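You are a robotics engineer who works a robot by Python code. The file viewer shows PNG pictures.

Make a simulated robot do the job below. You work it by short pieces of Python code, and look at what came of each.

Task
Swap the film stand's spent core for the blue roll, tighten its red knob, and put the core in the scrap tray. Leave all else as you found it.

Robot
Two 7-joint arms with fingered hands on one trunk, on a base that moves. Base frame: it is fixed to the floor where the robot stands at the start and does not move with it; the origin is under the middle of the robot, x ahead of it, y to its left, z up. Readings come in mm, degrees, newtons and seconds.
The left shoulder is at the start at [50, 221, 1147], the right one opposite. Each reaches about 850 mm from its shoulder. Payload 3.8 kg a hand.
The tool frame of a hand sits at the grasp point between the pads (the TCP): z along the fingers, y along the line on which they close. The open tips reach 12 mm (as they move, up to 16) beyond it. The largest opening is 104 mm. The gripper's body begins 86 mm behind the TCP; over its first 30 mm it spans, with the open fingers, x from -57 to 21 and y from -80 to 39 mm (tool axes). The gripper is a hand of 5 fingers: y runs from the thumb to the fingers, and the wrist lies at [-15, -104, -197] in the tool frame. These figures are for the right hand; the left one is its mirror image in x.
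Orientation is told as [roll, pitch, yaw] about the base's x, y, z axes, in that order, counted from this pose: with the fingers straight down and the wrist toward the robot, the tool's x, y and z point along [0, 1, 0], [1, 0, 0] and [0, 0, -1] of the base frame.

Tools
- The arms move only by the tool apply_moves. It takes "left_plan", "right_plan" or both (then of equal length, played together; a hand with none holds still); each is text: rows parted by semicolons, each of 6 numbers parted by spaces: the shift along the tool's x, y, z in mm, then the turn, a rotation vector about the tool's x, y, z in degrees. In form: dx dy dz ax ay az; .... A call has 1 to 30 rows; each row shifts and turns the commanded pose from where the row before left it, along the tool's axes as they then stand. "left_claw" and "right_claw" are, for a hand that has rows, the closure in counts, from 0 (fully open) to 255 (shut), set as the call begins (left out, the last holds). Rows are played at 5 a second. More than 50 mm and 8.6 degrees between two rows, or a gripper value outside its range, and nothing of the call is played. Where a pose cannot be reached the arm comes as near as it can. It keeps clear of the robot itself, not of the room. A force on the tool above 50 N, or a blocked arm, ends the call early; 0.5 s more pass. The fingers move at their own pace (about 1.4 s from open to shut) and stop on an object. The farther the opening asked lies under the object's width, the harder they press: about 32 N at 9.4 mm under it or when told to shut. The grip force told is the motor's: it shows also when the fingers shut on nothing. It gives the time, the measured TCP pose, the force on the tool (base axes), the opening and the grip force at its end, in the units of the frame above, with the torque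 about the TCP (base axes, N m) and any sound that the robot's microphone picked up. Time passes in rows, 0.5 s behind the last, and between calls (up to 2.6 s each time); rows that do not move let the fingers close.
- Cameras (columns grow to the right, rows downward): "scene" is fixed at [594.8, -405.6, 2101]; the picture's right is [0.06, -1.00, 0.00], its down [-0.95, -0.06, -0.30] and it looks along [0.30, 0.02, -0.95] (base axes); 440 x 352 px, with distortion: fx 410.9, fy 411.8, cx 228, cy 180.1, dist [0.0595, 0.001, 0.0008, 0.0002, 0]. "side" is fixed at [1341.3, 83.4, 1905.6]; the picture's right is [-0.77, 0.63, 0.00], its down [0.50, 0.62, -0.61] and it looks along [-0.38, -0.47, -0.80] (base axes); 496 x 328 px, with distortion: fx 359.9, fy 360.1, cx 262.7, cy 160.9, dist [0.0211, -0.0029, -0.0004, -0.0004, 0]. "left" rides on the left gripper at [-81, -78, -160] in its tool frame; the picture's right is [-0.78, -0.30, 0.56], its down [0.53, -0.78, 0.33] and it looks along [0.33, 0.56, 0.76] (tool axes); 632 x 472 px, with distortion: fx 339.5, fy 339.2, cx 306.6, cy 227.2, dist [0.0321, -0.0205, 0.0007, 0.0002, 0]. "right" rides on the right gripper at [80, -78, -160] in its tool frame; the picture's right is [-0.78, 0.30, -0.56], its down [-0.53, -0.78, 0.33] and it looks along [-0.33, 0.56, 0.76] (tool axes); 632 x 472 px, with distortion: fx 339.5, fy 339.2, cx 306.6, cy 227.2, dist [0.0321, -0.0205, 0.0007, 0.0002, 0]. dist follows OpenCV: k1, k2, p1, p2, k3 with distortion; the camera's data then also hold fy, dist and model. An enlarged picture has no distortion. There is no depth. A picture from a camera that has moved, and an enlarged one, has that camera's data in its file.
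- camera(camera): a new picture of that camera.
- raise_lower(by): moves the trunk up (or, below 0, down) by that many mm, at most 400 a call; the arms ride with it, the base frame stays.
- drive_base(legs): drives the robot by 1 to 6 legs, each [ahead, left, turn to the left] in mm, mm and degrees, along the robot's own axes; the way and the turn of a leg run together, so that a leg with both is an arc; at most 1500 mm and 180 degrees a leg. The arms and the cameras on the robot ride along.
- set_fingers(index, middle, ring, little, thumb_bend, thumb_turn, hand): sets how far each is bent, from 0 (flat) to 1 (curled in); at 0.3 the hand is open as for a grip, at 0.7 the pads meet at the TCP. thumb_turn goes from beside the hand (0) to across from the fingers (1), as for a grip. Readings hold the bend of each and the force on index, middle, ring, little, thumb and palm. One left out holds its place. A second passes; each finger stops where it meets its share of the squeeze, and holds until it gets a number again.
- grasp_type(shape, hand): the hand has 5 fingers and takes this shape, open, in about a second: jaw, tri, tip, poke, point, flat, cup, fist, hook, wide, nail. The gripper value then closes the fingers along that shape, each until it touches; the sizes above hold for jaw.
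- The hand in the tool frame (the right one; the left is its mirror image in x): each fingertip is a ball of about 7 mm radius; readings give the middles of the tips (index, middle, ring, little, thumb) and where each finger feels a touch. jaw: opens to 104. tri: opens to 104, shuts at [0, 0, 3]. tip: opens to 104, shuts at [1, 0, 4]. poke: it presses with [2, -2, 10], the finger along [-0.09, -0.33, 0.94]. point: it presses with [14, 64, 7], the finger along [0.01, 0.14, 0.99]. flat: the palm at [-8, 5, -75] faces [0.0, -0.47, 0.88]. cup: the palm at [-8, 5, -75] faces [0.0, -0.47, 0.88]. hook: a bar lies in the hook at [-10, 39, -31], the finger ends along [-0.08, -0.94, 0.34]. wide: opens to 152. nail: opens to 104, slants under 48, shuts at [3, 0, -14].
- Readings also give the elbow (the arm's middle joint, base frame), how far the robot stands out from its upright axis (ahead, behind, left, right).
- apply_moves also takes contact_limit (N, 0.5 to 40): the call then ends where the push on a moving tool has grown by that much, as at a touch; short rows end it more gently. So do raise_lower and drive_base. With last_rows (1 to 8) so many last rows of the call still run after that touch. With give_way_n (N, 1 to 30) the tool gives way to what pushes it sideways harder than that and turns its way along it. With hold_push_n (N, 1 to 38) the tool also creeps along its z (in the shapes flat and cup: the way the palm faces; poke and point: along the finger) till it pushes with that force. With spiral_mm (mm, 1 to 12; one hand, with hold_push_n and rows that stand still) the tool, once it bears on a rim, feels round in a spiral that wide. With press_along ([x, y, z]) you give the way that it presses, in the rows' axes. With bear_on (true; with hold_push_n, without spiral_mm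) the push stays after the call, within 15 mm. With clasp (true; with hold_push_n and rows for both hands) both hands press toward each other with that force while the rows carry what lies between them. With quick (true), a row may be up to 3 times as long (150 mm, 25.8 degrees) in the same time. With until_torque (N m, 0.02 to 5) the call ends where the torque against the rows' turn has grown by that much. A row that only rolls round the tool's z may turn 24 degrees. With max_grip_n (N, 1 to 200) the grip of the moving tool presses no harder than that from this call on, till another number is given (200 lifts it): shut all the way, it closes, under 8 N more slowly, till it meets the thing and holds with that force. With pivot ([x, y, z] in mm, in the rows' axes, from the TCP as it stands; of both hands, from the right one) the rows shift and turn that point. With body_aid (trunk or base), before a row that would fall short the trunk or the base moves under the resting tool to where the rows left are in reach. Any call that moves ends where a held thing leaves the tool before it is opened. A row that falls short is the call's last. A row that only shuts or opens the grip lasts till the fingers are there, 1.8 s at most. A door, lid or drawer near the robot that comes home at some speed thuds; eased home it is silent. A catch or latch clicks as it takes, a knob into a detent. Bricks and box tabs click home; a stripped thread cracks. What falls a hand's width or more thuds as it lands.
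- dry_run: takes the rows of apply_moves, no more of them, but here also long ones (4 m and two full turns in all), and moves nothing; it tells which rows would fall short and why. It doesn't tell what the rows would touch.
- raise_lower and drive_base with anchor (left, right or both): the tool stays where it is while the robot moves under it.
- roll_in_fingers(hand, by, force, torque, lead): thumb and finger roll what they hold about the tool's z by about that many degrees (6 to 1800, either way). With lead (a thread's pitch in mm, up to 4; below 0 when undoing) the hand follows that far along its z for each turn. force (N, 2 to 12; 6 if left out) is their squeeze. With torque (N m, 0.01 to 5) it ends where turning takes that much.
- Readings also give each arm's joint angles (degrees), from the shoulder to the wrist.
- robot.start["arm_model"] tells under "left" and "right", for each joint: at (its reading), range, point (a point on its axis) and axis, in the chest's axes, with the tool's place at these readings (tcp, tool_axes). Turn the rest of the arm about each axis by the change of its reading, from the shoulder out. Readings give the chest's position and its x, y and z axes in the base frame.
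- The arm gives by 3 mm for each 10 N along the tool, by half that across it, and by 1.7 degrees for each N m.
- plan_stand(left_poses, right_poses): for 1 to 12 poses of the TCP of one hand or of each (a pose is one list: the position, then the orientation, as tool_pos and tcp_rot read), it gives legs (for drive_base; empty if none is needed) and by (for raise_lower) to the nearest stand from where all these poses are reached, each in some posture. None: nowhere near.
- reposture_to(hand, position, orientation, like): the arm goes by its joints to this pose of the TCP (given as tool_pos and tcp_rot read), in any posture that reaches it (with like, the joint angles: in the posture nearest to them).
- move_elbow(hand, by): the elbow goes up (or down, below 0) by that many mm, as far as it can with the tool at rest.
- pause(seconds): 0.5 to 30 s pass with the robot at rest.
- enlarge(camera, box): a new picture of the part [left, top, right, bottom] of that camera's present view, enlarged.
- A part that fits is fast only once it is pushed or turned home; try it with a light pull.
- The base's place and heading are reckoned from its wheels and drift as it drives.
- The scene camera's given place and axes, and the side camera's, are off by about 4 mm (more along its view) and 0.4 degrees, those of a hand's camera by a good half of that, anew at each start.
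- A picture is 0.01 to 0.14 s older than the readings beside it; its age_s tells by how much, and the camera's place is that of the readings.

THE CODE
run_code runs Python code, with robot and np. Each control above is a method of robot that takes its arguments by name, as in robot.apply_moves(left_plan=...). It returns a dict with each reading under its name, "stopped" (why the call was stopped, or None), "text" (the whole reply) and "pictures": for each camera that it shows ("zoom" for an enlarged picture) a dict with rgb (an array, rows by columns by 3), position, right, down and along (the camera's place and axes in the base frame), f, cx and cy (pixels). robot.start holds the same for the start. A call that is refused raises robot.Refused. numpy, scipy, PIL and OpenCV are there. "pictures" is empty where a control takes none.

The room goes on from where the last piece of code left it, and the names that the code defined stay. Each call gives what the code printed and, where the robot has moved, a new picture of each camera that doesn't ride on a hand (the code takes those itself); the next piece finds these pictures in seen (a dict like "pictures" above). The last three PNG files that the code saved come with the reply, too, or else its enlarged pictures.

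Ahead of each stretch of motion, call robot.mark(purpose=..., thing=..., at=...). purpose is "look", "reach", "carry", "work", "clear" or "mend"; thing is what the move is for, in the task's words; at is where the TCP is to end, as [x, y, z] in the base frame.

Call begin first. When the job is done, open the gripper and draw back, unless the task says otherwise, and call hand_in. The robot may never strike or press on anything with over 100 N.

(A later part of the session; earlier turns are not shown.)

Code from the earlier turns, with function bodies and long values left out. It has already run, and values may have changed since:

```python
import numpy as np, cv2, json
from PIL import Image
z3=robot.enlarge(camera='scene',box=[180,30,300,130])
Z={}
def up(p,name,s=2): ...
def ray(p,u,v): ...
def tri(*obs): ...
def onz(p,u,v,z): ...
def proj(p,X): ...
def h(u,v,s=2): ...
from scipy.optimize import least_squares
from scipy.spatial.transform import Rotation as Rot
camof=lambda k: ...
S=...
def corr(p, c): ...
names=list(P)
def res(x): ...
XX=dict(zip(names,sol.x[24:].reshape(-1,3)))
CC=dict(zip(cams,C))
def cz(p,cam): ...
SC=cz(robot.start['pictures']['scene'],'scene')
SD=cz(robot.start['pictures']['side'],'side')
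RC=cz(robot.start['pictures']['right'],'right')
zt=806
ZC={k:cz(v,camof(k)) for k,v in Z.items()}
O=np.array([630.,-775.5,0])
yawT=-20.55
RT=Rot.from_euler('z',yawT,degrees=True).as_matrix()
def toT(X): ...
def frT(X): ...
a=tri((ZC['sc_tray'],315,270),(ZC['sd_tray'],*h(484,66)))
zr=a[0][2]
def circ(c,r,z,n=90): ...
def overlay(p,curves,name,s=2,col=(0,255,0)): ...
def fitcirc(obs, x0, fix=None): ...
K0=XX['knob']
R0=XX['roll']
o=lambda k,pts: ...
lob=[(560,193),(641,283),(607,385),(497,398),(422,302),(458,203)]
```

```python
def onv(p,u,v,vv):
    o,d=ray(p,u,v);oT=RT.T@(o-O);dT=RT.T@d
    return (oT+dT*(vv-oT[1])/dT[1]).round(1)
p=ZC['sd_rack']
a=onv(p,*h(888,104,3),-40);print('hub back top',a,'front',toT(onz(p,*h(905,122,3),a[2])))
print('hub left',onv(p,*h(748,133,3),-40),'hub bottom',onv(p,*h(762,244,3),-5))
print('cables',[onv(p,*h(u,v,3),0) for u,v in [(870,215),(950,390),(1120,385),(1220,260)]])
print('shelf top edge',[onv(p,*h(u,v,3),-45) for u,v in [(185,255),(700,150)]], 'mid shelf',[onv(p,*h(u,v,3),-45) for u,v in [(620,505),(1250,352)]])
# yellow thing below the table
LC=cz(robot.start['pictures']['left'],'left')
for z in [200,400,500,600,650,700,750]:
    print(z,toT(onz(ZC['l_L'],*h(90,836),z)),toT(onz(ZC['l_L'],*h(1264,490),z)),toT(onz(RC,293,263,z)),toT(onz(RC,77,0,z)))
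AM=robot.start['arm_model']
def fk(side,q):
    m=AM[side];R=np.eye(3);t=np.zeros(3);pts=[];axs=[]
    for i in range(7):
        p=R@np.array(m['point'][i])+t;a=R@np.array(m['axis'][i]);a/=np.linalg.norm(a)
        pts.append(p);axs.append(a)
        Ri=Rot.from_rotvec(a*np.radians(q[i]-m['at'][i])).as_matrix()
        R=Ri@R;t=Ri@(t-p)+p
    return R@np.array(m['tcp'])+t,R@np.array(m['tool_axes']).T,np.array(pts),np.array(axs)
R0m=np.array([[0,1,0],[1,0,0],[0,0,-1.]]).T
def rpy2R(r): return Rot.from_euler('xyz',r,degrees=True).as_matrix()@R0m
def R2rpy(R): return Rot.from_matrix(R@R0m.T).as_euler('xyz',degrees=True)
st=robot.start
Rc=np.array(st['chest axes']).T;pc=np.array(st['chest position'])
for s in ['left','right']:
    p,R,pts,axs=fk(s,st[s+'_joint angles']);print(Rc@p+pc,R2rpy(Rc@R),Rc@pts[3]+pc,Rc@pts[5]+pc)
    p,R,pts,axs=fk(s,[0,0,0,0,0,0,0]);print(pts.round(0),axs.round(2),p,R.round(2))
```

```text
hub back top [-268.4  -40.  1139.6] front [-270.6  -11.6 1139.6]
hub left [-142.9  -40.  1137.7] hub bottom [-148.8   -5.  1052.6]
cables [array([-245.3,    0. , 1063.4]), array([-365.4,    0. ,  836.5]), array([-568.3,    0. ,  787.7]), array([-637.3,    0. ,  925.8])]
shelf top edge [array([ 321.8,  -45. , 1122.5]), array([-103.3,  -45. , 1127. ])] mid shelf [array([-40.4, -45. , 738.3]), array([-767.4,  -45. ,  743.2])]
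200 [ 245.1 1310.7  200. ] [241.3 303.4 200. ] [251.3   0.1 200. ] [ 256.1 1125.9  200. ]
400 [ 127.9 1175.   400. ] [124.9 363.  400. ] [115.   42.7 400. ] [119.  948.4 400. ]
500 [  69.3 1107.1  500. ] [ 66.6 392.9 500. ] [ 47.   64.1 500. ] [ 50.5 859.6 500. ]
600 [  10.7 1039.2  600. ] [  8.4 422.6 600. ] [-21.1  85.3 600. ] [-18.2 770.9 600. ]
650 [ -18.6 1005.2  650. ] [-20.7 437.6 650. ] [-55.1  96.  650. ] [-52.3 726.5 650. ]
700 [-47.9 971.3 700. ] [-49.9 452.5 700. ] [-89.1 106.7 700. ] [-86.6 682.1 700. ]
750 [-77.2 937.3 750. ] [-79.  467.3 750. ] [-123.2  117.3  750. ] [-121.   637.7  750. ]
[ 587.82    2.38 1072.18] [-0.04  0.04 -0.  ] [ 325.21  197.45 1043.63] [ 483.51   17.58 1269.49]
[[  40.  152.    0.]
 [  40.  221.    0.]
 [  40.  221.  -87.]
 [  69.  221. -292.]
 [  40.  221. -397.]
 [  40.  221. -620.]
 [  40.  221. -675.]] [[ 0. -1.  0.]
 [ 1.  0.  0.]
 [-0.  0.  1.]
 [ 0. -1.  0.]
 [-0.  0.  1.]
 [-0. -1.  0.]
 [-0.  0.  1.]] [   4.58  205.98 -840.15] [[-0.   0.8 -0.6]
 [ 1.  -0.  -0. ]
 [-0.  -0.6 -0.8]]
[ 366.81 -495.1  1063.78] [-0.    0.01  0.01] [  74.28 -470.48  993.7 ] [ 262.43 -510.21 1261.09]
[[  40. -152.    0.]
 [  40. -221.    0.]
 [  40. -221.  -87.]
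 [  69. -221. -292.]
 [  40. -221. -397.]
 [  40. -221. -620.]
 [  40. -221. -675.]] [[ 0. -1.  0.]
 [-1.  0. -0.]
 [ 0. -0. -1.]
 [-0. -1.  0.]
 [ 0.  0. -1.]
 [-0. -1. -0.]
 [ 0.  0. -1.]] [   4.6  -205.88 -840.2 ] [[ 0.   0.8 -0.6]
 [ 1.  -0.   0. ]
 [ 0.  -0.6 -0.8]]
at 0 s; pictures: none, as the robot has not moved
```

```python
def Rz(a): return Rot.from_euler('z',a,degrees=True).as_matrix()
def rotax(a,ang):
    c,s=np.cos(ang),np.sin(ang);K=np.array([[0,-a[2],a[1]],[a[2],0,-a[0]],[-a[1],a[0],0]]);return np.eye(3)+s*K+(1-c)*K@K
ZERO={s:fk(s,[0]*7) for s in ['left','right']}
def ik_sw(side,p,R,sw):
    # chest frame; sw: swivel, 0 = elbow down, + = outward ; returns q, elbow, wrist
    p0,R0_,pts,axs=ZERO[side];Sh=pts[1];W0=pts[5];E0=pts[3]
    W=p+R@(R0_.T@(W0-p0));d=np.linalg.norm(W-Sh)
    a=E0-Sh;b=W0-E0;la=np.hypot(a[0],a[2]);lb=np.hypot(b[0],b[2])
    c=(d*d-la*la-lb*lb)/(2*la*lb)
    if abs(c)>1:return None
    off=np.arctan2(a[0],-a[2])-np.arctan2(b[0],-b[2]);q4=np.arccos(c)+off
    R4=rotax(np.array([0,-1.,0]),q4);W1=a+R4@b
    n=(W-Sh)/d;dn=np.array([0,0,-1.]);e1=dn-n*(dn@n);e1/=np.linalg.norm(e1);e2=np.cross(n,e1)*(1 if side=='left' else -1)
    e=np.cos(np.radians(sw))*e1+np.sin(np.radians(sw))*e2
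    n0=W1/np.linalg.norm(W1);e0=a-n0*(a@n0);e0/=np.linalg.norm(e0)
    Rs=np.c_[n,e,np.cross(n,e)]@np.c_[n0,e0,np.cross(n0,e0)].T
    sg=1 if side=='left' else -1
    y,x,z=Rot.from_matrix(Rs).as_euler('YXZ',degrees=True);q123=[-y,sg*x,sg*z]
    Rw=(Rs@R4).T@R@R0_.T
    a5,a6,a7=Rot.from_matrix(Rw).as_euler('ZYZ',degrees=True)
    wrap=lambda t:(t+180)%360-180
    qs=[np.array(q123+[np.degrees(q4),sg*a5,-a6,sg*a7]),np.array(q123+[np.degrees(q4),wrap(sg*(a5+180)),a6,wrap(sg*(a7+180))])]
    return qs,Sh+Rs@a,W
RNG=np.array(AM['left']['range'])
def marg(q): return np.min(np.minimum(q-RNG[:,0],RNG[:,1]-q))
for s in ['left','right']:
    p,R,pts,axs=fk(s,st[s+'_joint angles'])
    best=min(range(-90,120),key=lambda w:np.linalg.norm(ik_sw(s,p,R,w)[1]-pts[3]));print(s,best,ik_sw(s,p,R,best)[0],st[s+'_joint angles'])
def Rdown(phi): return Rz(phi)@R0m
def Rside(side,th):
    z=np.array([np.cos(np.radians(th)),np.sin(np.radians(th)),0]);l=np.array([-z[1],z[0],0])
    y=l if side=='left' else -l
    return np.c_[np.cross(y,z),y,z]
def chestT(u,v,psi,hh,tilt=8.1):
    Rb=Rz(psi);return Rb@np.array([12,0,0])+np.array([u,v,1152.7+hh]),Rb@Rot.from_euler('y',tilt,degrees=True).as_matrix()
def show(side,base,p,R,sws=(0,20,40,60)):
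    pc,Rc=chestT(*base)
    for w in sws:
        r=ik_sw(side,Rc.T@(np.array(p)-pc),Rc.T@R,w)
        if r is None: print('  out of reach');return
        q=r[0][0]
        print('  sw',w,q.round(0),'m',marg(q).round(0),'elbow',(Rc@r[1]+pc).round(0),'wrist',(Rc@r[2]+pc).round(0))
base=(-370,500,-25,100)
for phi in [-100,-70,-40,-10,20,40]:
    print('phi',phi);show('right',base,[157,102,1052],Rdown(phi),(0,30,60))
for th in [-45,-60]:
  for z in [970,1190]:
    print('core',th,z);show('left',base,[157,102,z],Rside('left',th),(0,30,60))
print('roll');show('left',base,[62,396,960],Rside('left',-50),(0,30,60))
```

```text
left 34 [array([  72.57,   -1.29,  -33.4 ,   86.51,   14.65, -109.99,   35.9 ]), array([  72.57,   -1.29,  -33.4 ,   86.51, -165.35,  109.99, -144.1 ])] [72.5, -1.4, -33.3, 86.5, 14.5, -110.0, 35.8]
right 24 [array([   9.75,   53.66,   50.32,  117.11,   66.93, -109.98,   -2.41]), array([   9.75,   53.66,   50.32,  117.11, -113.07,  109.98,  177.59])] [9.5, 53.8, 50.4, 117.1, 67.1, -109.8, -2.3]
phi -100
  sw 0 [  69.  -17.   -7.   53.  -43. -111.   76.] m 4.0 elbow [-146.  250. 1137.] wrist [ 160.  207. 1249.]
  sw 30 [  74.   -4.  -32.   53.  -11. -117.   88.] m -2.0 elbow [-153.  194. 1149.] wrist [ 160.  207. 1249.]
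  sw 60 [  84.    6.  -59.   53.   23. -115.  102.] m -0.0 elbow [-159.  152. 1188.] wrist [ 160.  207. 1249.]
phi -70
  sw 0 [  57.  -14.   -9.   74.  -35. -102.   46.] m 9.0 elbow [-174.  246. 1086.] wrist [ 107.  195. 1249.]
  sw 30 [  64.    4.  -31.   74.   -6. -108.   63.] m 7.0 elbow [-187.  165. 1104.] wrist [ 107.  195. 1249.]
  sw 60 [  77.   18.  -57.   74.   24. -105.   80.] m 10.0 elbow [-197.  104. 1161.] wrist [ 107.  195. 1249.]
phi -40
  sw 0 [ 53.  -9.  -7.  85. -17. -95.  19.] m 14.0 elbow [-195.  228. 1062.] wrist [  67.  158. 1249.]
  sw 30 [ 59.  11. -28.  85.   9. -97.  38.] m 18.0 elbow [-217.  137. 1085.] wrist [  67.  158. 1249.]
  sw 60 [ 74.  27. -55.  85.  33. -90.  56.] m 25.0 elbow [-234.   69. 1151.] wrist [  67.  158. 1249.]
phi -10
  sw 0 [ 53.  -4.  -3.  85.   6. -93.  -8.] m 19.0 elbow [-202.  201. 1062.] wrist [  52.  105. 1249.]
  sw 30 [ 58.  17. -25.  85.  29. -87.  10.] m 28.0 elbow [-235.  114. 1086.] wrist [  52.  105. 1249.]
  sw 60 [ 73.  33. -53.  85.  50. -75.  24.] m 40.0 elbow [-259.   49. 1153.] wrist [  52.  105. 1249.]
phi 20
  sw 0 [ 59.   0.   0.  74.  25. -96. -36.] m 19.0 elbow [-195.  174. 1086.] wrist [  64.   52. 1249.]
  sw 30 [ 63.  19. -24.  74.  51. -86. -23.] m 29.0 elbow [-229.  100. 1108.] wrist [  64.   52. 1249.]
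  sw 60 [ 76.  33. -53.  74.  74. -71. -14.] m 44.0 elbow [-255.   47. 1167.] wrist [  64.   52. 1249.]
phi 40
  sw 0 [  66.    2.    1.   61.   34. -100.  -55.] m 15.0 elbow [-183.  159. 1117.] wrist [  87.   23. 1249.]
  sw 30 [ 69.  17. -25.  61.  62. -90. -45.] m 25.0 elbow [-212.  100. 1135.] wrist [  87.   23. 1249.]
  sw 60 [ 81.  30. -55.  61.  88. -76. -41.] m 39.0 elbow [-234.   57. 1183.] wrist [  87.   23. 1249.]
core -45 970
  sw 0 [  42.  -32.  -31.   30. -103.  -63. -164.] m -9.0 elbow [-162.  460. 1064.] wrist [-56. 168. 955.]
  sw 30 [  49.  -27.  -56.   30.  -74.  -70. -164.] m -4.0 elbow [-136.  467. 1068.] wrist [-56. 168. 955.]
  sw 60 [  57.  -24.  -82.   30.  -46.  -76. -160.] m -1.0 elbow [-113.  466. 1083.] wrist [-56. 168. 955.]
core -45 1190
  sw 0 [ 41. -34. -33.  69. -83. -63. 152.] m -11.0 elbow [-171.  456. 1065.] wrist [ -56.  168. 1175.]
  sw 30 [ 54. -21. -51.  69. -59. -78. 158.] m 2.0 elbow [ -97.  479. 1078.] wrist [ -56.  168. 1175.]
  sw 60 [ 71. -12. -70.  69. -35. -90. 169.] m 3.0 elbow [ -38.  493. 1126.] wrist [ -56.  168. 1175.]
core -60 970
  sw 0 [  30.  -22.  -33.   55. -101.  -41. -173.] m -1.0 elbow [-171.  513. 1012.] wrist [-32. 221. 955.]
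  sw 30 [  41.  -12.  -56.   55.  -74.  -54. -172.] m 0.0 elbow [-116.  532. 1020.] wrist [-32. 221. 955.]
  sw 60 [  54.   -7.  -80.   55.  -50.  -66. -165.] m 7.0 elbow [ -66.  533. 1053.] wrist [-32. 221. 955.]
core -60 1190
  sw 0 [ 36. -27. -32.  83. -65. -48. 138.] m -4.0 elbow [-166.  487. 1035.] wrist [ -32.  221. 1175.]
  sw 30 [ 50. -11. -49.  83. -48. -64. 150.] m 12.0 elbow [ -79.  522. 1050.] wrist [ -32.  221. 1175.]
  sw 60 [ 68.  -0. -69.  83. -30. -76. 165.] m 7.0 elbow [  -9.  543. 1110.] wrist [ -32.  221. 1175.]
roll
  sw 0 [ -18.   12.  -34.  118.  -95.  -47. -179.] m -7.0 elbow [-305.  766.  977.] wrist [-145.  480.  945.]
  sw 30 [   2.   32.  -55.  118.  -78.  -71. -178.] m -6.0 elbow [-183.  804.  986.] wrist [-145.  480.  945.]
  sw 60 [  34.   41.  -87.  118.  -61.  -94. -169.] m 3.0 elbow [ -63.  787. 1031.] wrist [-145.  480.  945.]
at 0 s; pictures: none, as the robot has not moved
```

```python
zz=robot.enlarge(camera='side',box=[340,20,496,300])['pictures']['zoom'];up(zz,'a.png',2)
import itertools
def evalpose(side,base,p,R,sws,branch=None):
    pc,Rc=chestT(*base);out=[]
    for w in sws:
        r=ik_sw(side,Rc.T@(np.array(p)-pc),Rc.T@R,w)
        if r is None: return None
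        ms=[]
        for q in r[0]:
            ms.append(min(marg(q),q[3]-15))
        out.append((ms[branch] if branch is not None else max(ms),Rc@r[1]+pc))
    return out
results=[]
for u,v,psi,hh in itertools.product([-400,-360,-330],[420,460,500,540],[-15,-25,-35,-45],[60,120,180,230]):
    base=(u,v,psi,hh);ok=True;mr=99;ev=999;ml=99
    for phi in [-75,-15,45]:
        r=evalpose('right',base,[157,102,1052],Rdown(phi),(30,45),0)
        if r is None: ok=False;break
        mr=min(mr,max(a[0] for a in r));ev=min(ev,r[1][1][1])
    if not ok: continue
    bestth=None
    for th in [-50,-65,-80]:
        m=99
        for p,t in [([157,102,970],th),([157,102,1190],th),([62,396,965],max(th,-65))]:
            r=evalpose('left',base,p,Rside('left',t),(20,45),1)
            if r is None: m=-99;break
            m=min(m,max(a[0] for a in r))
        if bestth is None or m>bestth[0]: bestth=(m,th)
    results.append((min(mr,bestth[0]),base,round(mr),round(ev),round(bestth[0]),bestth[1]))
results.sort(key=lambda a:-a[0])
for r in results[:30]: print(r[1:])
```

```text
((-330, 500, -35, 230), 20, 109, 25, -80)
((-360, 500, -35, 180), 19, 111, 23, -65)
((-400, 420, -25, 230), 18, 48, 24, -80)
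((-330, 540, -35, 180), 18, 132, 23, -80)
((-360, 460, -35, 230), 17, 89, 28, -80)
((-330, 460, -35, 230), 17, 73, 31, -80)
((-360, 460, -35, 180), 15, 82, 28, -65)
((-400, 460, -25, 180), 15, 72, 18, -65)
((-360, 460, -25, 230), 15, 58, 19, -80)
((-330, 500, -35, 180), 14, 100, 25, -80)
((-360, 420, -35, 230), 14, 58, 33, -65)
((-330, 420, -35, 230), 14, 41, 34, -65)
((-400, 500, -25, 180), 18, 101, 13, -80)
((-360, 500, -35, 120), 13, 104, 21, -65)
((-400, 420, -25, 180), 13, 39, 24, -65)
((-360, 420, -35, 180), 13, 49, 30, -65)
((-400, 500, -25, 120), 12, 94, 15, -65)
((-360, 500, -35, 230), 12, 119, 24, -80)
((-360, 420, -25, 230), 12, 26, 25, -80)
((-360, 500, -25, 180), 12, 83, 18, -80)
((-330, 540, -35, 120), 12, 123, 20, -65)
((-330, 460, -25, 230), 11, 46, 22, -80)
((-330, 460, -35, 180), 11, 65, 29, -65)
((-330, 500, -45, 120), 11, 123, 20, -50)
((-360, 460, -35, 120), 10, 76, 20, -50)
((-330, 540, -35, 230), 19, 140, 10, -80)
((-360, 540, -25, 120), 9, 109, 13, -80)
((-400, 460, -25, 120), 9, 66, 19, -65)
((-400, 540, -25, 120), 9, 124, 12, -80)
((-330, 500, -45, 60), 9, 119, 9, -50)
at 0 s; pictures: a.png
```

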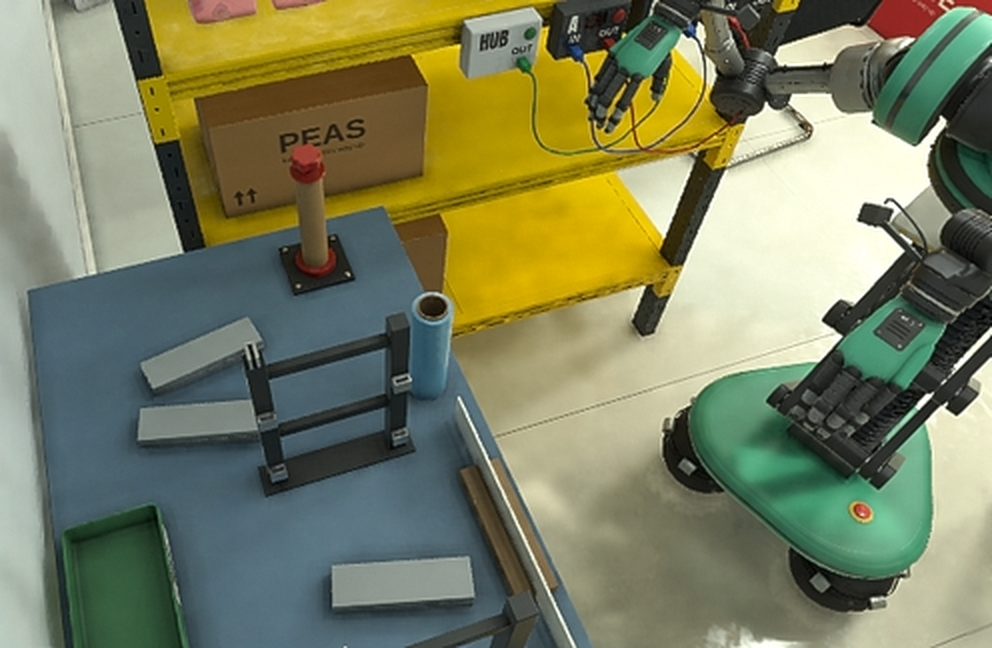

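```python
def show(side,base,p,R,sws=(0,20,40,60),br=0):
    pc,Rc=chestT(*base)
    for w in sws:
        r=ik_sw(side,Rc.T@(np.array(p)-pc),Rc.T@R,w)
        if r is None: print('  out of reach');return
        q=r[0][br]
        print('  sw',w,q.round(0),'m',marg(q).round(0),'elbow',(Rc@r[1]+pc).round(0),'wrist',(Rc@r[2]+pc).round(0))
base=(-345,495,-35,170)
for phi in [-90,-75,-45,-15,15,45]:
    print('phi',phi);show('right',base,[157,102,1052],Rdown(phi),(10,30,50))
print('above');show('right',base,[140,115,1130],Rdown(-45),(10,30,50))
for th in [-55,-70]:
  for z in [960,1190]:
    print('core',th,z);show('left',base,[157,102,z],Rside('left',th),(0,25,50),1)
for th in [-30,-50,-70]:
    print('roll',th);show('left',base,[62,396,965],Rside('left',th),(0,25,50),1)
def Rpitch(phi,al): return Rz(phi)@Rot.from_euler('y',-al,degrees=True).as_matrix()@R0m
for hh in [0,50,100]:
  for al in [10,30]:
    print('tray',hh,al);show('left',(-345,495,-35,hh),[553,625,840],Rpitch(0,al),(0,25,50),0)
```

```text
phi -90
  sw 10 [  61.  -19.  -22.   53.  -31. -102.   75.] m 4.0 elbow [-177.  238. 1175.] wrist [ 142.  206. 1249.]
  sw 30 [  66.  -11.  -38.   53.  -11. -105.   83.] m 10.0 elbow [-181.  200. 1186.] wrist [ 142.  206. 1249.]
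  sw 50 [  73.   -4.  -55.   53.    9. -105.   92.] m 10.0 elbow [-183.  169. 1209.] wrist [ 142.  206. 1249.]
phi -75
  sw 10 [ 55. -16. -23.  65. -28. -97.  60.] m 7.0 elbow [-196.  232. 1148.] wrist [ 115.  199. 1249.]
  sw 30 [  61.   -6.  -38.   65.   -9. -100.   70.] m 15.0 elbow [-202.  186. 1161.] wrist [ 115.  199. 1249.]
  sw 50 [  69.    2.  -55.   65.   10. -100.   80.] m 15.0 elbow [-204.  146. 1190.] wrist [ 115.  199. 1249.]
phi -45
  sw 10 [ 49. -10. -22.  78. -13. -87.  31.] m 13.0 elbow [-226.  215. 1118.] wrist [  72.  165. 1249.]
  sw 30 [ 55.   2. -36.  78.   3. -89.  43.] m 25.0 elbow [-237.  159. 1135.] wrist [  72.  165. 1249.]
  sw 50 [ 64.  11. -52.  78.  18. -86.  55.] m 29.0 elbow [-243.  112. 1171.] wrist [  72.  165. 1249.]
phi -15
  sw 10 [ 49.  -5. -18.  79.   8. -82.   1.] m 18.0 elbow [-238.  192. 1115.] wrist [  52.  114. 1249.]
  sw 30 [ 54.   7. -33.  79.  22. -79.  13.] m 30.0 elbow [-255.  137. 1133.] wrist [  52.  114. 1249.]
  sw 50 [ 63.  17. -49.  79.  36. -73.  23.] m 40.0 elbow [-267.   90. 1170.] wrist [  52.  114. 1249.]
phi 15
  sw 10 [ 54.  -2. -14.  70.  29. -84. -31.] m 21.0 elbow [-230.  168. 1136.] wrist [  60.   60. 1249.]
  sw 30 [ 59.   9. -30.  70.  45. -77. -22.] m 32.0 elbow [-249.  122. 1153.] wrist [  60.   60. 1249.]
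  sw 50 [ 67.  18. -48.  70.  60. -69. -15.] m 41.0 elbow [-262.   82. 1186.] wrist [  60.   60. 1249.]
phi 45
  sw 10 [ 67.  -3. -12.  47.  43. -90. -64.] m 20.0 elbow [-201.  151. 1190.] wrist [  94.   17. 1249.]
  sw 30 [ 70.   5. -30.  47.  62. -84. -59.] m 28.0 elbow [-215.  122. 1201.] wrist [  94.   17. 1249.]
  sw 50 [ 75.  11. -49.  47.  80. -77. -57.] m 34.0 elbow [-224.   98. 1222.] wrist [  94.   17. 1249.]
above
  sw 10 [ 53. -11. -21.  85. -13. -99.  29.] m 12.0 elbow [-210.  214. 1136.] wrist [  55.  178. 1327.]
  sw 30 [  60.    1.  -34.   85.    4. -100.   41.] m 15.0 elbow [-224.  153. 1155.] wrist [  55.  178. 1327.]
  sw 50 [ 69.  12. -49.  85.  22. -97.  54.] m 18.0 elbow [-236.  102. 1194.] wrist [  55.  178. 1327.]
core -55 960
  sw 0 [ 28. -18. -30.  46.  72.  55.  21.] m 5.0 elbow [-139.  492. 1071.] wrist [-42. 204. 945.]
  sw 25 [ 35. -11. -51.  46.  96.  64.  20.] m 12.0 elbow [-100.  501. 1074.] wrist [-42. 204. 945.]
  sw 50 [ 44.  -6. -73.  46. 119.  73.  23.] m 17.0 elbow [ -63.  498. 1091.] wrist [-42. 204. 945.]
core -55 1190
  sw 0 [ 26. -18. -33.  89. 103.  55. -30.] m 5.0 elbow [-148.  496. 1067.] wrist [ -42.  204. 1175.]
  sw 25 [ 38.  -4. -47.  89. 119.  71. -23.] m 19.0 elbow [ -67.  517. 1077.] wrist [ -42.  204. 1175.]
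  sw 50 [ 54.   6. -64.  89. 135.  84. -13.] m 29.0 elbow [   5.  525. 1121.] wrist [ -42.  204. 1175.]
core -70 960
  sw 0 [ 22. -12. -27.  59.  66.  34.  24.] m 11.0 elbow [-141.  535. 1048.] wrist [ -9. 252. 945.]
  sw 25 [ 30.  -1. -47.  59.  91.  45.  20.] m 22.0 elbow [ -89.  552. 1054.] wrist [ -9. 252. 945.]
  sw 50 [ 41.   6. -69.  59. 111.  57.  23.] m 29.0 elbow [ -39.  552. 1076.] wrist [ -9. 252. 945.]
core -70 1190
  sw 0 [ 23. -13. -28.  98. 123.  40. -45.] m 10.0 elbow [-143.  526. 1052.] wrist [  -9.  252. 1175.]
  sw 25 [ 34.   3. -43.  98. 131.  54. -31.] m 26.0 elbow [ -57.  558. 1064.] wrist [  -9.  252. 1175.]
  sw 50 [ 50.  15. -61.  98. 141.  67. -16.] m 23.0 elbow [  21.  574. 1112.] wrist [  -9.  252. 1175.]
roll -30
  sw 0 [-11.  10. -42. 101.  84.  86.  10.] m 29.0 elbow [-219.  717. 1036.] wrist [-161.  404.  950.]
  sw 25 [  5.  23. -62. 101. 101. 104.  11.] m 11.0 elbow [-124.  719. 1038.] wrist [-161.  404.  950.]
  sw 50 [ 27.  28. -86. 101. 121. 121.  18.] m -6.0 elbow [ -38.  688. 1062.] wrist [-161.  404.  950.]
roll -50
  sw 0 [-24.  16. -31. 110.  76.  59.  17.] m 34.0 elbow [-246.  773. 1062.] wrist [-145.  480.  950.]
  sw 25 [ -8.  32. -51. 110.  93.  78.  15.] m 34.0 elbow [-145.  789. 1063.] wrist [-145.  480.  950.]
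  sw 50 [ 16.  41. -78. 110. 109.  97.  19.] m 18.0 elbow [ -47.  766. 1082.] wrist [-145.  480.  950.]
roll -70
  sw 0 [-34.   8. -11. 114.  40.  25.  50.] m 30.0 elbow [-299.  775. 1083.] wrist [-104.  546.  950.]
  sw 25 [-27.  29. -26. 114.  73.  41.  30.] m 30.0 elbow [-208.  826. 1087.] wrist [-104.  546.  950.]
  sw 50 [-10.  46. -48. 114.  90.  61.  27.] m 30.0 elbow [-105.  836. 1105.] wrist [-104.  546.  950.]
tray 0 10
  sw 0 [ 60.  30.  16.  37.   2. -48.   3.] m 35.0 elbow [  87.  649. 1017.] wrist [ 416.  640. 1016.]
  sw 25 [ 59.  38.  -7.  37.  20. -47.  13.] m 35.0 elbow [  89.  679. 1025.] wrist [ 416.  640. 1016.]
  sw 50 [ 63.  46. -33.  37.  37. -43.  22.] m 35.0 elbow [  94.  702. 1046.] wrist [ 416.  640. 1016.]
tray 0 30
  sw 0 [ 42.  23.  24.  58.  -1. -31.   6.] m 46.0 elbow [ 35. 654. 944.] wrist [364. 640. 959.]
  sw 25 [ 38.  36.   4.  58.   3. -31.  28.] m 56.0 elbow [ 41. 705. 959.] wrist [364. 640. 959.]
  sw 50 [ 41.  48. -19.  58.   5. -30.  50.] m 56.0 elbow [ 53. 744. 992.] wrist [364. 640. 959.]
tray 50 10
  sw 0 [ 63.  30.  14.  23.   3. -37.   3.] m 21.0 elbow [  93.  646. 1080.] wrist [ 416.  640. 1016.]
  sw 25 [ 63.  36. -10.  23.  21. -36.  10.] m 21.0 elbow [  94.  660. 1084.] wrist [ 416.  640. 1016.]
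  sw 50 [ 66.  41. -36.  23.  39. -34.  18.] m 21.0 elbow [  97.  671. 1093.] wrist [ 416.  640. 1016.]
tray 50 30
  sw 0 [ 43.  23.  23.  48.  -2. -22.   7.] m 46.0 elbow [ 37. 652. 995.] wrist [364. 640. 959.]
  sw 25 [ 40.  34.   2.  48.  -3. -22.  32.] m 46.0 elbow [  43.  693. 1007.] wrist [364. 640. 959.]
  sw 50 [ 42.  44. -22.  48.  -3. -23.  58.] m 46.0 elbow [  55.  725. 1033.] wrist [364. 640. 959.]
tray 100 10
  out of reach
tray 100 30
  sw 0 [ 47.  25.  21.  32.  -6. -10.  11.] m 30.0 elbow [  51.  649. 1062.] wrist [364. 640. 959.]
  sw 25 [ 46.  32.  -2.  32. -16. -11.  46.] m 30.0 elbow [  55.  672. 1068.] wrist [364. 640. 959.]
  sw 50 [ 48.  39. -27.  32. -20. -13.  75.] m 30.0 elbow [  63.  690. 1083.] wrist [364. 640. 959.]
at 0 s; pictures: none, as the robot has not moved
```

```python
from scipy.interpolate import PchipInterpolator, CubicSpline
from scipy.spatial.transform import RotationSpline, Slerp
last=dict(robot.start)
def upd(r):
    global last
    last={**last,**r};return r
def cur(s): return np.array(last[s+'_tool_pos'],float),rpy2R(last[s+'_tcp_rot'])
def rep(r=None,sides=('left','right'),extra=False):
    r=r or last
    print('t',r.get('clock'),'stopped:',r.get('stopped'))
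    for s in sides:
        print(' ',s,'pos',r.get(s+'_tool_pos'),'rot',r.get(s+'_tcp_rot'),'F',r.get(s+'_ft_force'),'M',r.get(s+'_moment'),'w',r.get(s+'_width'),'g',r.get(s+'_grip_force'))
        print('     q',r.get(s+'_joint angles'),'elb',r.get(s+'_elbow'),'ff',r.get(s+'_finger forces'))
    known=set(robot.start.keys())
    for k in r:
        if k not in known: print('  *',k,r[k])
def rows_of(poses):
    rows=[]
    for (p0,R0),(p1,R1) in zip(poses[:-1],poses[1:]):
        rows.append(np.r_[R0.T@(p1-p0),np.degrees(Rot.from_matrix(R0.T@R1).as_rotvec())])
    return np.array(rows)
def txt(rows): return '; '.join(' '.join('%.3f'%x for x in r) for r in rows)
def path(wps,v=40,w=7.5,n=None,ease=True):
    # wps: list of (p,R), first = start. smooth curve, eased ends
    P=np.array([a[0] for a in wps],float);Rs=Rot.from_matrix(np.array([a[1] for a in wps]))
    seg=[max(np.linalg.norm(P[i+1]-P[i])/v,np.degrees((Rs[i].inv()*Rs[i+1]).magnitude())/w,1e-3) for i in range(len(P)-1)]
    T=np.r_[0,np.cumsum(seg)]
    fp=PchipInterpolator(T,P);rv=(Rs[0].inv()*Rs).as_rotvec();fr=PchipInterpolator(T,rv)
    tt=np.linspace(0,T[-1],400);pp=fp(tt);rr=Rs[0]*Rot.from_rotvec(fr(tt))
    ds=np.maximum(np.linalg.norm(np.diff(pp,axis=0),axis=1)/v,np.degrees((rr[:-1].inv()*rr[1:]).magnitude())/w)+1e-9
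    s=np.r_[0,np.cumsum(ds)]
    if n is None: n=max(int(np.ceil(s[-1]+(1.4 if ease else 0))),1)
    wt=np.ones(n)
    if ease and n>=4: wt[0]=wt[-1]=.45;wt[1]=wt[-2]=.85
    elif ease and n==3: wt[0]=wt[-1]=.6
    ss=np.r_[0,np.cumsum(wt)]/wt.sum()*s[-1];ti=np.interp(ss,s,tt)
    return [(fp(t),(Rs[0]*Rot.from_rotvec(fr(t))).as_matrix()) for t in ti]
CMD={}
def go(left=None,right=None,v=40,w=7.5,n=None,ease=True,dry=False,hold=0,use_cmd=False,**kw):
    pl={}
    st0={s:(CMD[s] if use_cmd else cur(s)) for s,wp in [('left',left),('right',right)] if wp is not None}
    wp={'left':left,'right':right}
    if n is None: n=max(len(path([st0[s]]+wp[s],v,w,None,ease))-1 for s in st0)
    for s in st0:
        ps=path([st0[s]]+wp[s],v,w,n,ease);rows=rows_of(ps)
        if hold: rows=np.r_[rows,np.zeros((hold,6))]
        pl[s+'_plan']=txt(rows)
    if dry:
        r=robot.dry_run(**pl);print(n,'rows:',r['text']);return r
    r=upd(robot.apply_moves(**pl,**kw))
    for s in st0: CMD[s]=(np.array(wp[s][-1][0],float),wp[s][-1][1]) if not r['stopped'] else cur(s)
    return r
robot.mark(purpose='reach',thing='red knob',at=[812.8,-735,1054])
r=upd(robot.raise_lower(by=170));print(r['text'])
```

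```text
clock: 1.4
left_tool_pos: [586.1, 4.3, 1132.1]
left_tcp_rot: [0.1, -0.3, 0.1]
left_ft_force: [-0.4, -0.3, 0.9]
left_moment: [-0.03, -0.02, 0.02]
left_width: 103.5
left_grip_force: 0.0
left_shape: jaw
left_bend: [0.3, 0.3, 0.3, 0.3, 0.3, 0.97]
left_finger forces: [0.1, 0.1, 0.0, 0.1, 0.0, 0.1]
left_fingertips: [[-5.6, 58.1, 2.3], [10.9, 59.0, 3.5], [27.7, 60.4, 0.3], [43.4, 56.6, -19.2], [-1.1, -59.0, 1.9]]
left_joint angles: [70.6, -4.9, -29.5, 82.5, 10.1, -109.1, 31.8]
left_elbow: [311.0, 183.8, 1099.5]
right_tool_pos: [365.7, -493.5, 1119.9]
right_tcp_rot: [0.6, -0.1, 0.2]
right_ft_force: [0.5, -0.4, 0.9]
right_moment: [0.01, 0.0, -0.01]
right_width: 103.8
right_grip_force: 0.0
right_shape: jaw
right_bend: [0.3, 0.3, 0.3, 0.3, 0.3, 0.97]
right_finger forces: [0.0, 0.0, 0.0, 0.0, 0.0, 0.0]
right_fingertips: [[6.5, 57.7, 2.6], [-10.5, 58.9, 4.1], [-28.1, 58.7, 0.4], [-43.9, 57.2, -18.9], [-0.4, -58.9, 2.0]]
right_joint angles: [11.5, 54.3, 46.3, 114.9, 65.9, -110.3, -2.0]
right_elbow: [71.6, -471.3, 1050.4]
the right forearm leant on something, up to 43 N
trunk travel left (down, up): [-274.0, 183.0]
robot x, y, heading: [1.3, 5.2, 0.2]
stands out: [663.0, 317.0, 290.0, 557.0]
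chest position: [-1.4, 0.5, 1202.2]
chest axes: [[0.9958, 0.0019, -0.0916], [-0.0019, 1.0, 0.0001], [0.0916, 0.0, 0.9958]]
hardest press of base, trunk or arm so far: 33 N
stops so far: 1
stopped: the arm was blocked (right forearm on something outside, right, 1.06 m up); the commanded pose is now the measured one
at 1 s; hardest press of base, trunk or arm so far: 33 N; pictures: scene, side
```

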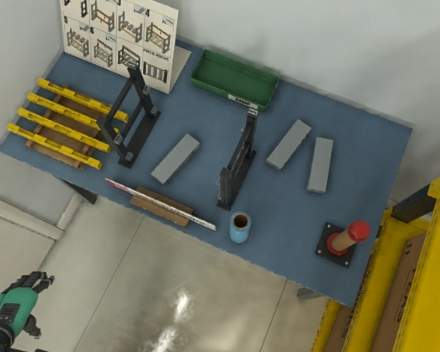

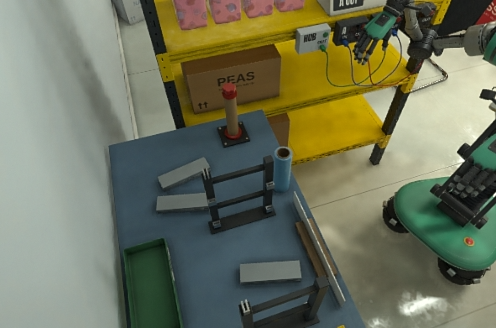

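```python
zz=robot.enlarge(camera='side',box=[370,0,470,75])['pictures']['zoom'];up(zz,'a.png',2)
zz2=robot.enlarge(camera='side',box=[285,0,425,100])['pictures']['zoom'];up(zz2,'b.png',2)
rp=robot.camera(camera='right')['pictures']['right'];up(rp,'c.png',1)
print(toT(last['right_elbow']), proj(cz(zz,'side'),last['right_elbow'])*2)
```

```text
[-629.6   88.8 1050.4] [[501.76 382.96]]
at 1 s; hardest press of base, trunk or arm so far: 33 N; pictures: a.png, b.png, c.png
```

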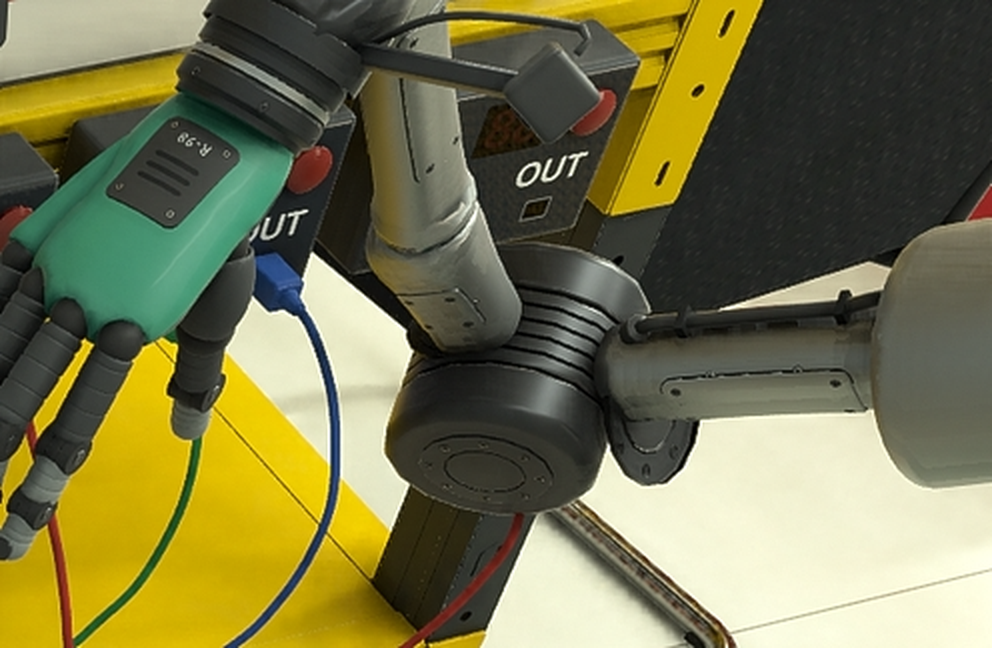

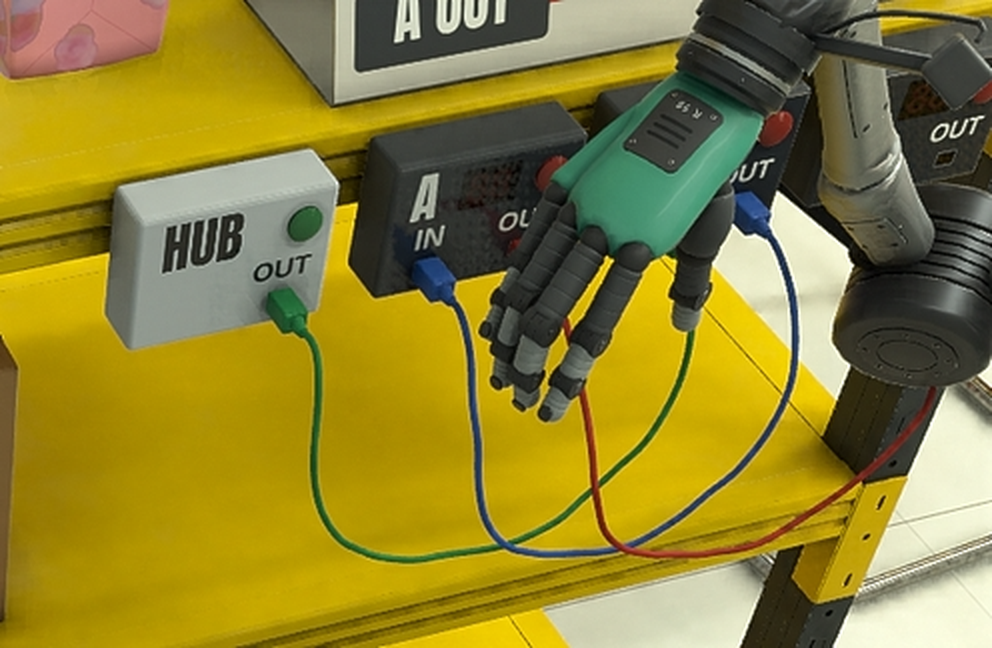

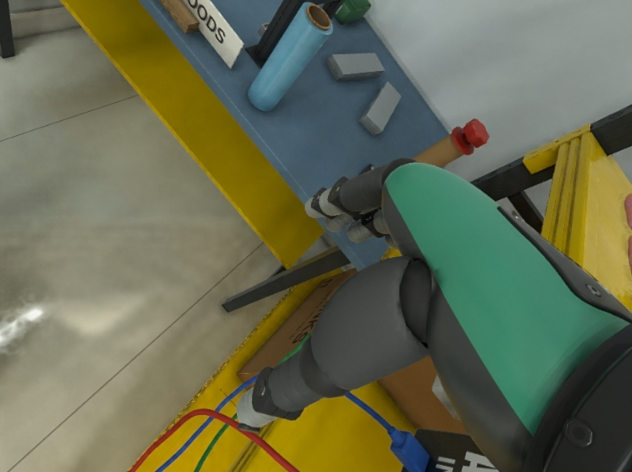

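```python
def chest(): return np.array(last['chest position']),np.array(last['chest axes']).T
def solve(side,p,R,sw,br=0):
    pc,Rc=chest();r=ik_sw(side,Rc.T@(np.array(p,float)-pc),Rc.T@R,sw)
    return None if r is None else r[0][br]
def swivel(side,q=None):
    q=last[side+'_joint angles'] if q is None else q
    p,R,pts,axs=fk(side,q)
    return min(range(-90,120),key=lambda w:np.linalg.norm(ik_sw(side,p,R,w)[1]-pts[3]))
print(swivel('left'),swivel('right'))
def jpath(side,q1,n=8,T=True):
    pc,Rc=chest();q0=np.array(last[side+'_joint angles'])
    for t in np.linspace(0,1,n+1):
        p,R,pts,axs=fk(side,q0+(q1-q0)*t);f=toT if T else (lambda x:x)
        print(round(t,2),'tcp',f(Rc@p+pc).round(0),'elb',f(Rc@pts[3]+pc).round(0),'wr',f(Rc@pts[5]+pc).round(0),'ax',(Rc@axs[3]).round(2))
pm=[480,-270,1080]
q1=solve('right',pm,Rdown(0),20);print(q1);jpath('right',q1)
print('pink',[toT(onz(ZC['sd_rack'],*h(u,v,3),1125)) for u,v in [(235,135),(350,120),(500,92),(640,68),(780,38),(905,75)]])
```

```text
28 26
[  39.61   25.71    0.8   122.39   28.96 -116.66   14.4 ]
0.0 tcp [-346.  173. 1121.] elb [-626.   92. 1049.] wr [-438.  119. 1318.] ax [-0.78 -0.4   0.48]
0.12 tcp [-338.  193. 1101.] elb [-617.  107. 1035.] wr [-425.  140. 1300.] ax [-0.74 -0.48  0.47]
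0.25 tcp [-331.  218. 1085.] elb [-607.  124. 1023.] wr [-413.  165. 1286.] ax [-0.69 -0.56  0.45]
0.38 tcp [-324.  246. 1073.] elb [-596.  143. 1013.] wr [-404.  194. 1276.] ax [-0.64 -0.63  0.43]
0.5 tcp [-319.  278. 1066.] elb [-585.  164. 1006.] wr [-397.  226. 1269.] ax [-0.58 -0.7   0.41]
0.62 tcp [-315.  311. 1063.] elb [-574.  185. 1000.] wr [-394.  260. 1266.] ax [-0.51 -0.77  0.39]
0.75 tcp [-314.  347. 1064.] elb [-563.  207.  997.] wr [-395.  296. 1266.] ax [-0.43 -0.82  0.37]
0.88 tcp [-314.  384. 1070.] elb [-552.  230.  997.] wr [-400.  333. 1270.] ax [-0.34 -0.87  0.36]
1.0 tcp [-318.  421. 1080.] elb [-542.  254.  998.] wr [-410.  370. 1277.] ax [-0.25 -0.9   0.35]
pink [array([ 254.5, -188.1, 1125. ]), array([ 158.9, -179.8, 1125. ]), array([  27.6, -180.9, 1125. ]), array([ -98.6, -178.8, 1125. ]), array([-233. , -185.7, 1125. ]), array([-313.3,  -96.9, 1125. ])]
at 1 s; hardest press of base, trunk or arm so far: 33 N; pictures: none, as the robot has not moved
```

```python
pm=[520,-265,1130];Rm=Rpitch(0,20)
q1=solve('right',pm,Rm,22);print(q1);jpath('right',q1,4)
robot.mark(purpose='mend',thing='right arm, away from the rack',at=pm)
r=upd(robot.reposture_to(hand='right',position=pm,orientation=list(R2rpy(Rm)),like=list(q1)));rep(r);print(last['chest position'],swivel('right'))
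zz=robot.enlarge(camera='side',box=[330,5,440,95])['pictures']['zoom'];up(zz,'a.png',2)
```

```text
[ 37.89  27.62   1.12 126.94  25.75 -99.36  15.59]
0.0 tcp [-346.  173. 1121.] elb [-626.   92. 1049.] wr [-438.  119. 1318.] ax [-0.78 -0.4   0.48]
0.25 tcp [-318.  222. 1096.] elb [-608.  122. 1024.] wr [-418.  169. 1289.] ax [-0.69 -0.55  0.46]
0.5 tcp [-295.  285. 1088.] elb [-588.  159. 1007.] wr [-408.  231. 1273.] ax [-0.58 -0.69  0.43]
0.75 tcp [-282.  359. 1099.] elb [-567.  199.  998.] wr [-412.  298. 1271.] ax [-0.43 -0.81  0.4 ]
1.0 tcp [-282.  439. 1130.] elb [-547.  243.  997.] wr [-432.  367. 1280.] ax [-0.26 -0.89  0.38]
t 4.5 stopped: None
  left pos [586.3, 3.9, 1132.5] rot [0.1, -0.3, 0.1] F [0.4, 0.1, 0.9] M [-0.02, 0.02, -0.01] w 103.5 g 0.0
     q [70.1, -4.7, -29.7, 82.5, 10.0, -108.7, 31.8] elb [310.5, 182.9, 1101.0] ff [0.0, 0.1, 0.1, 0.1, 0.0, 0.0]
  right pos [519.9, -266.8, 1130.2] rot [-0.3, -19.9, -0.1] F [0.6, 0.5, 0.4] M [0.0, 0.02, 0.02] w 103.8 g 0.2
     q [67.5, 75.1, -45.7, 126.6, 51.9, -69.9, 50.5] elb [131.0, -499.3, 1175.2] ff [0.0, 0.0, 0.1, 0.0, 0.0, 0.1]
  * the right forearm leant on something, up to 22 N 
  * hardest press of base, trunk or arm so far 33 N
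  * stops so far 1
[-4.9, 0.7, 1203.2] 76
at 5 s; hardest press of base, trunk or arm so far: 33 N; pictures: scene, side, a.png
```

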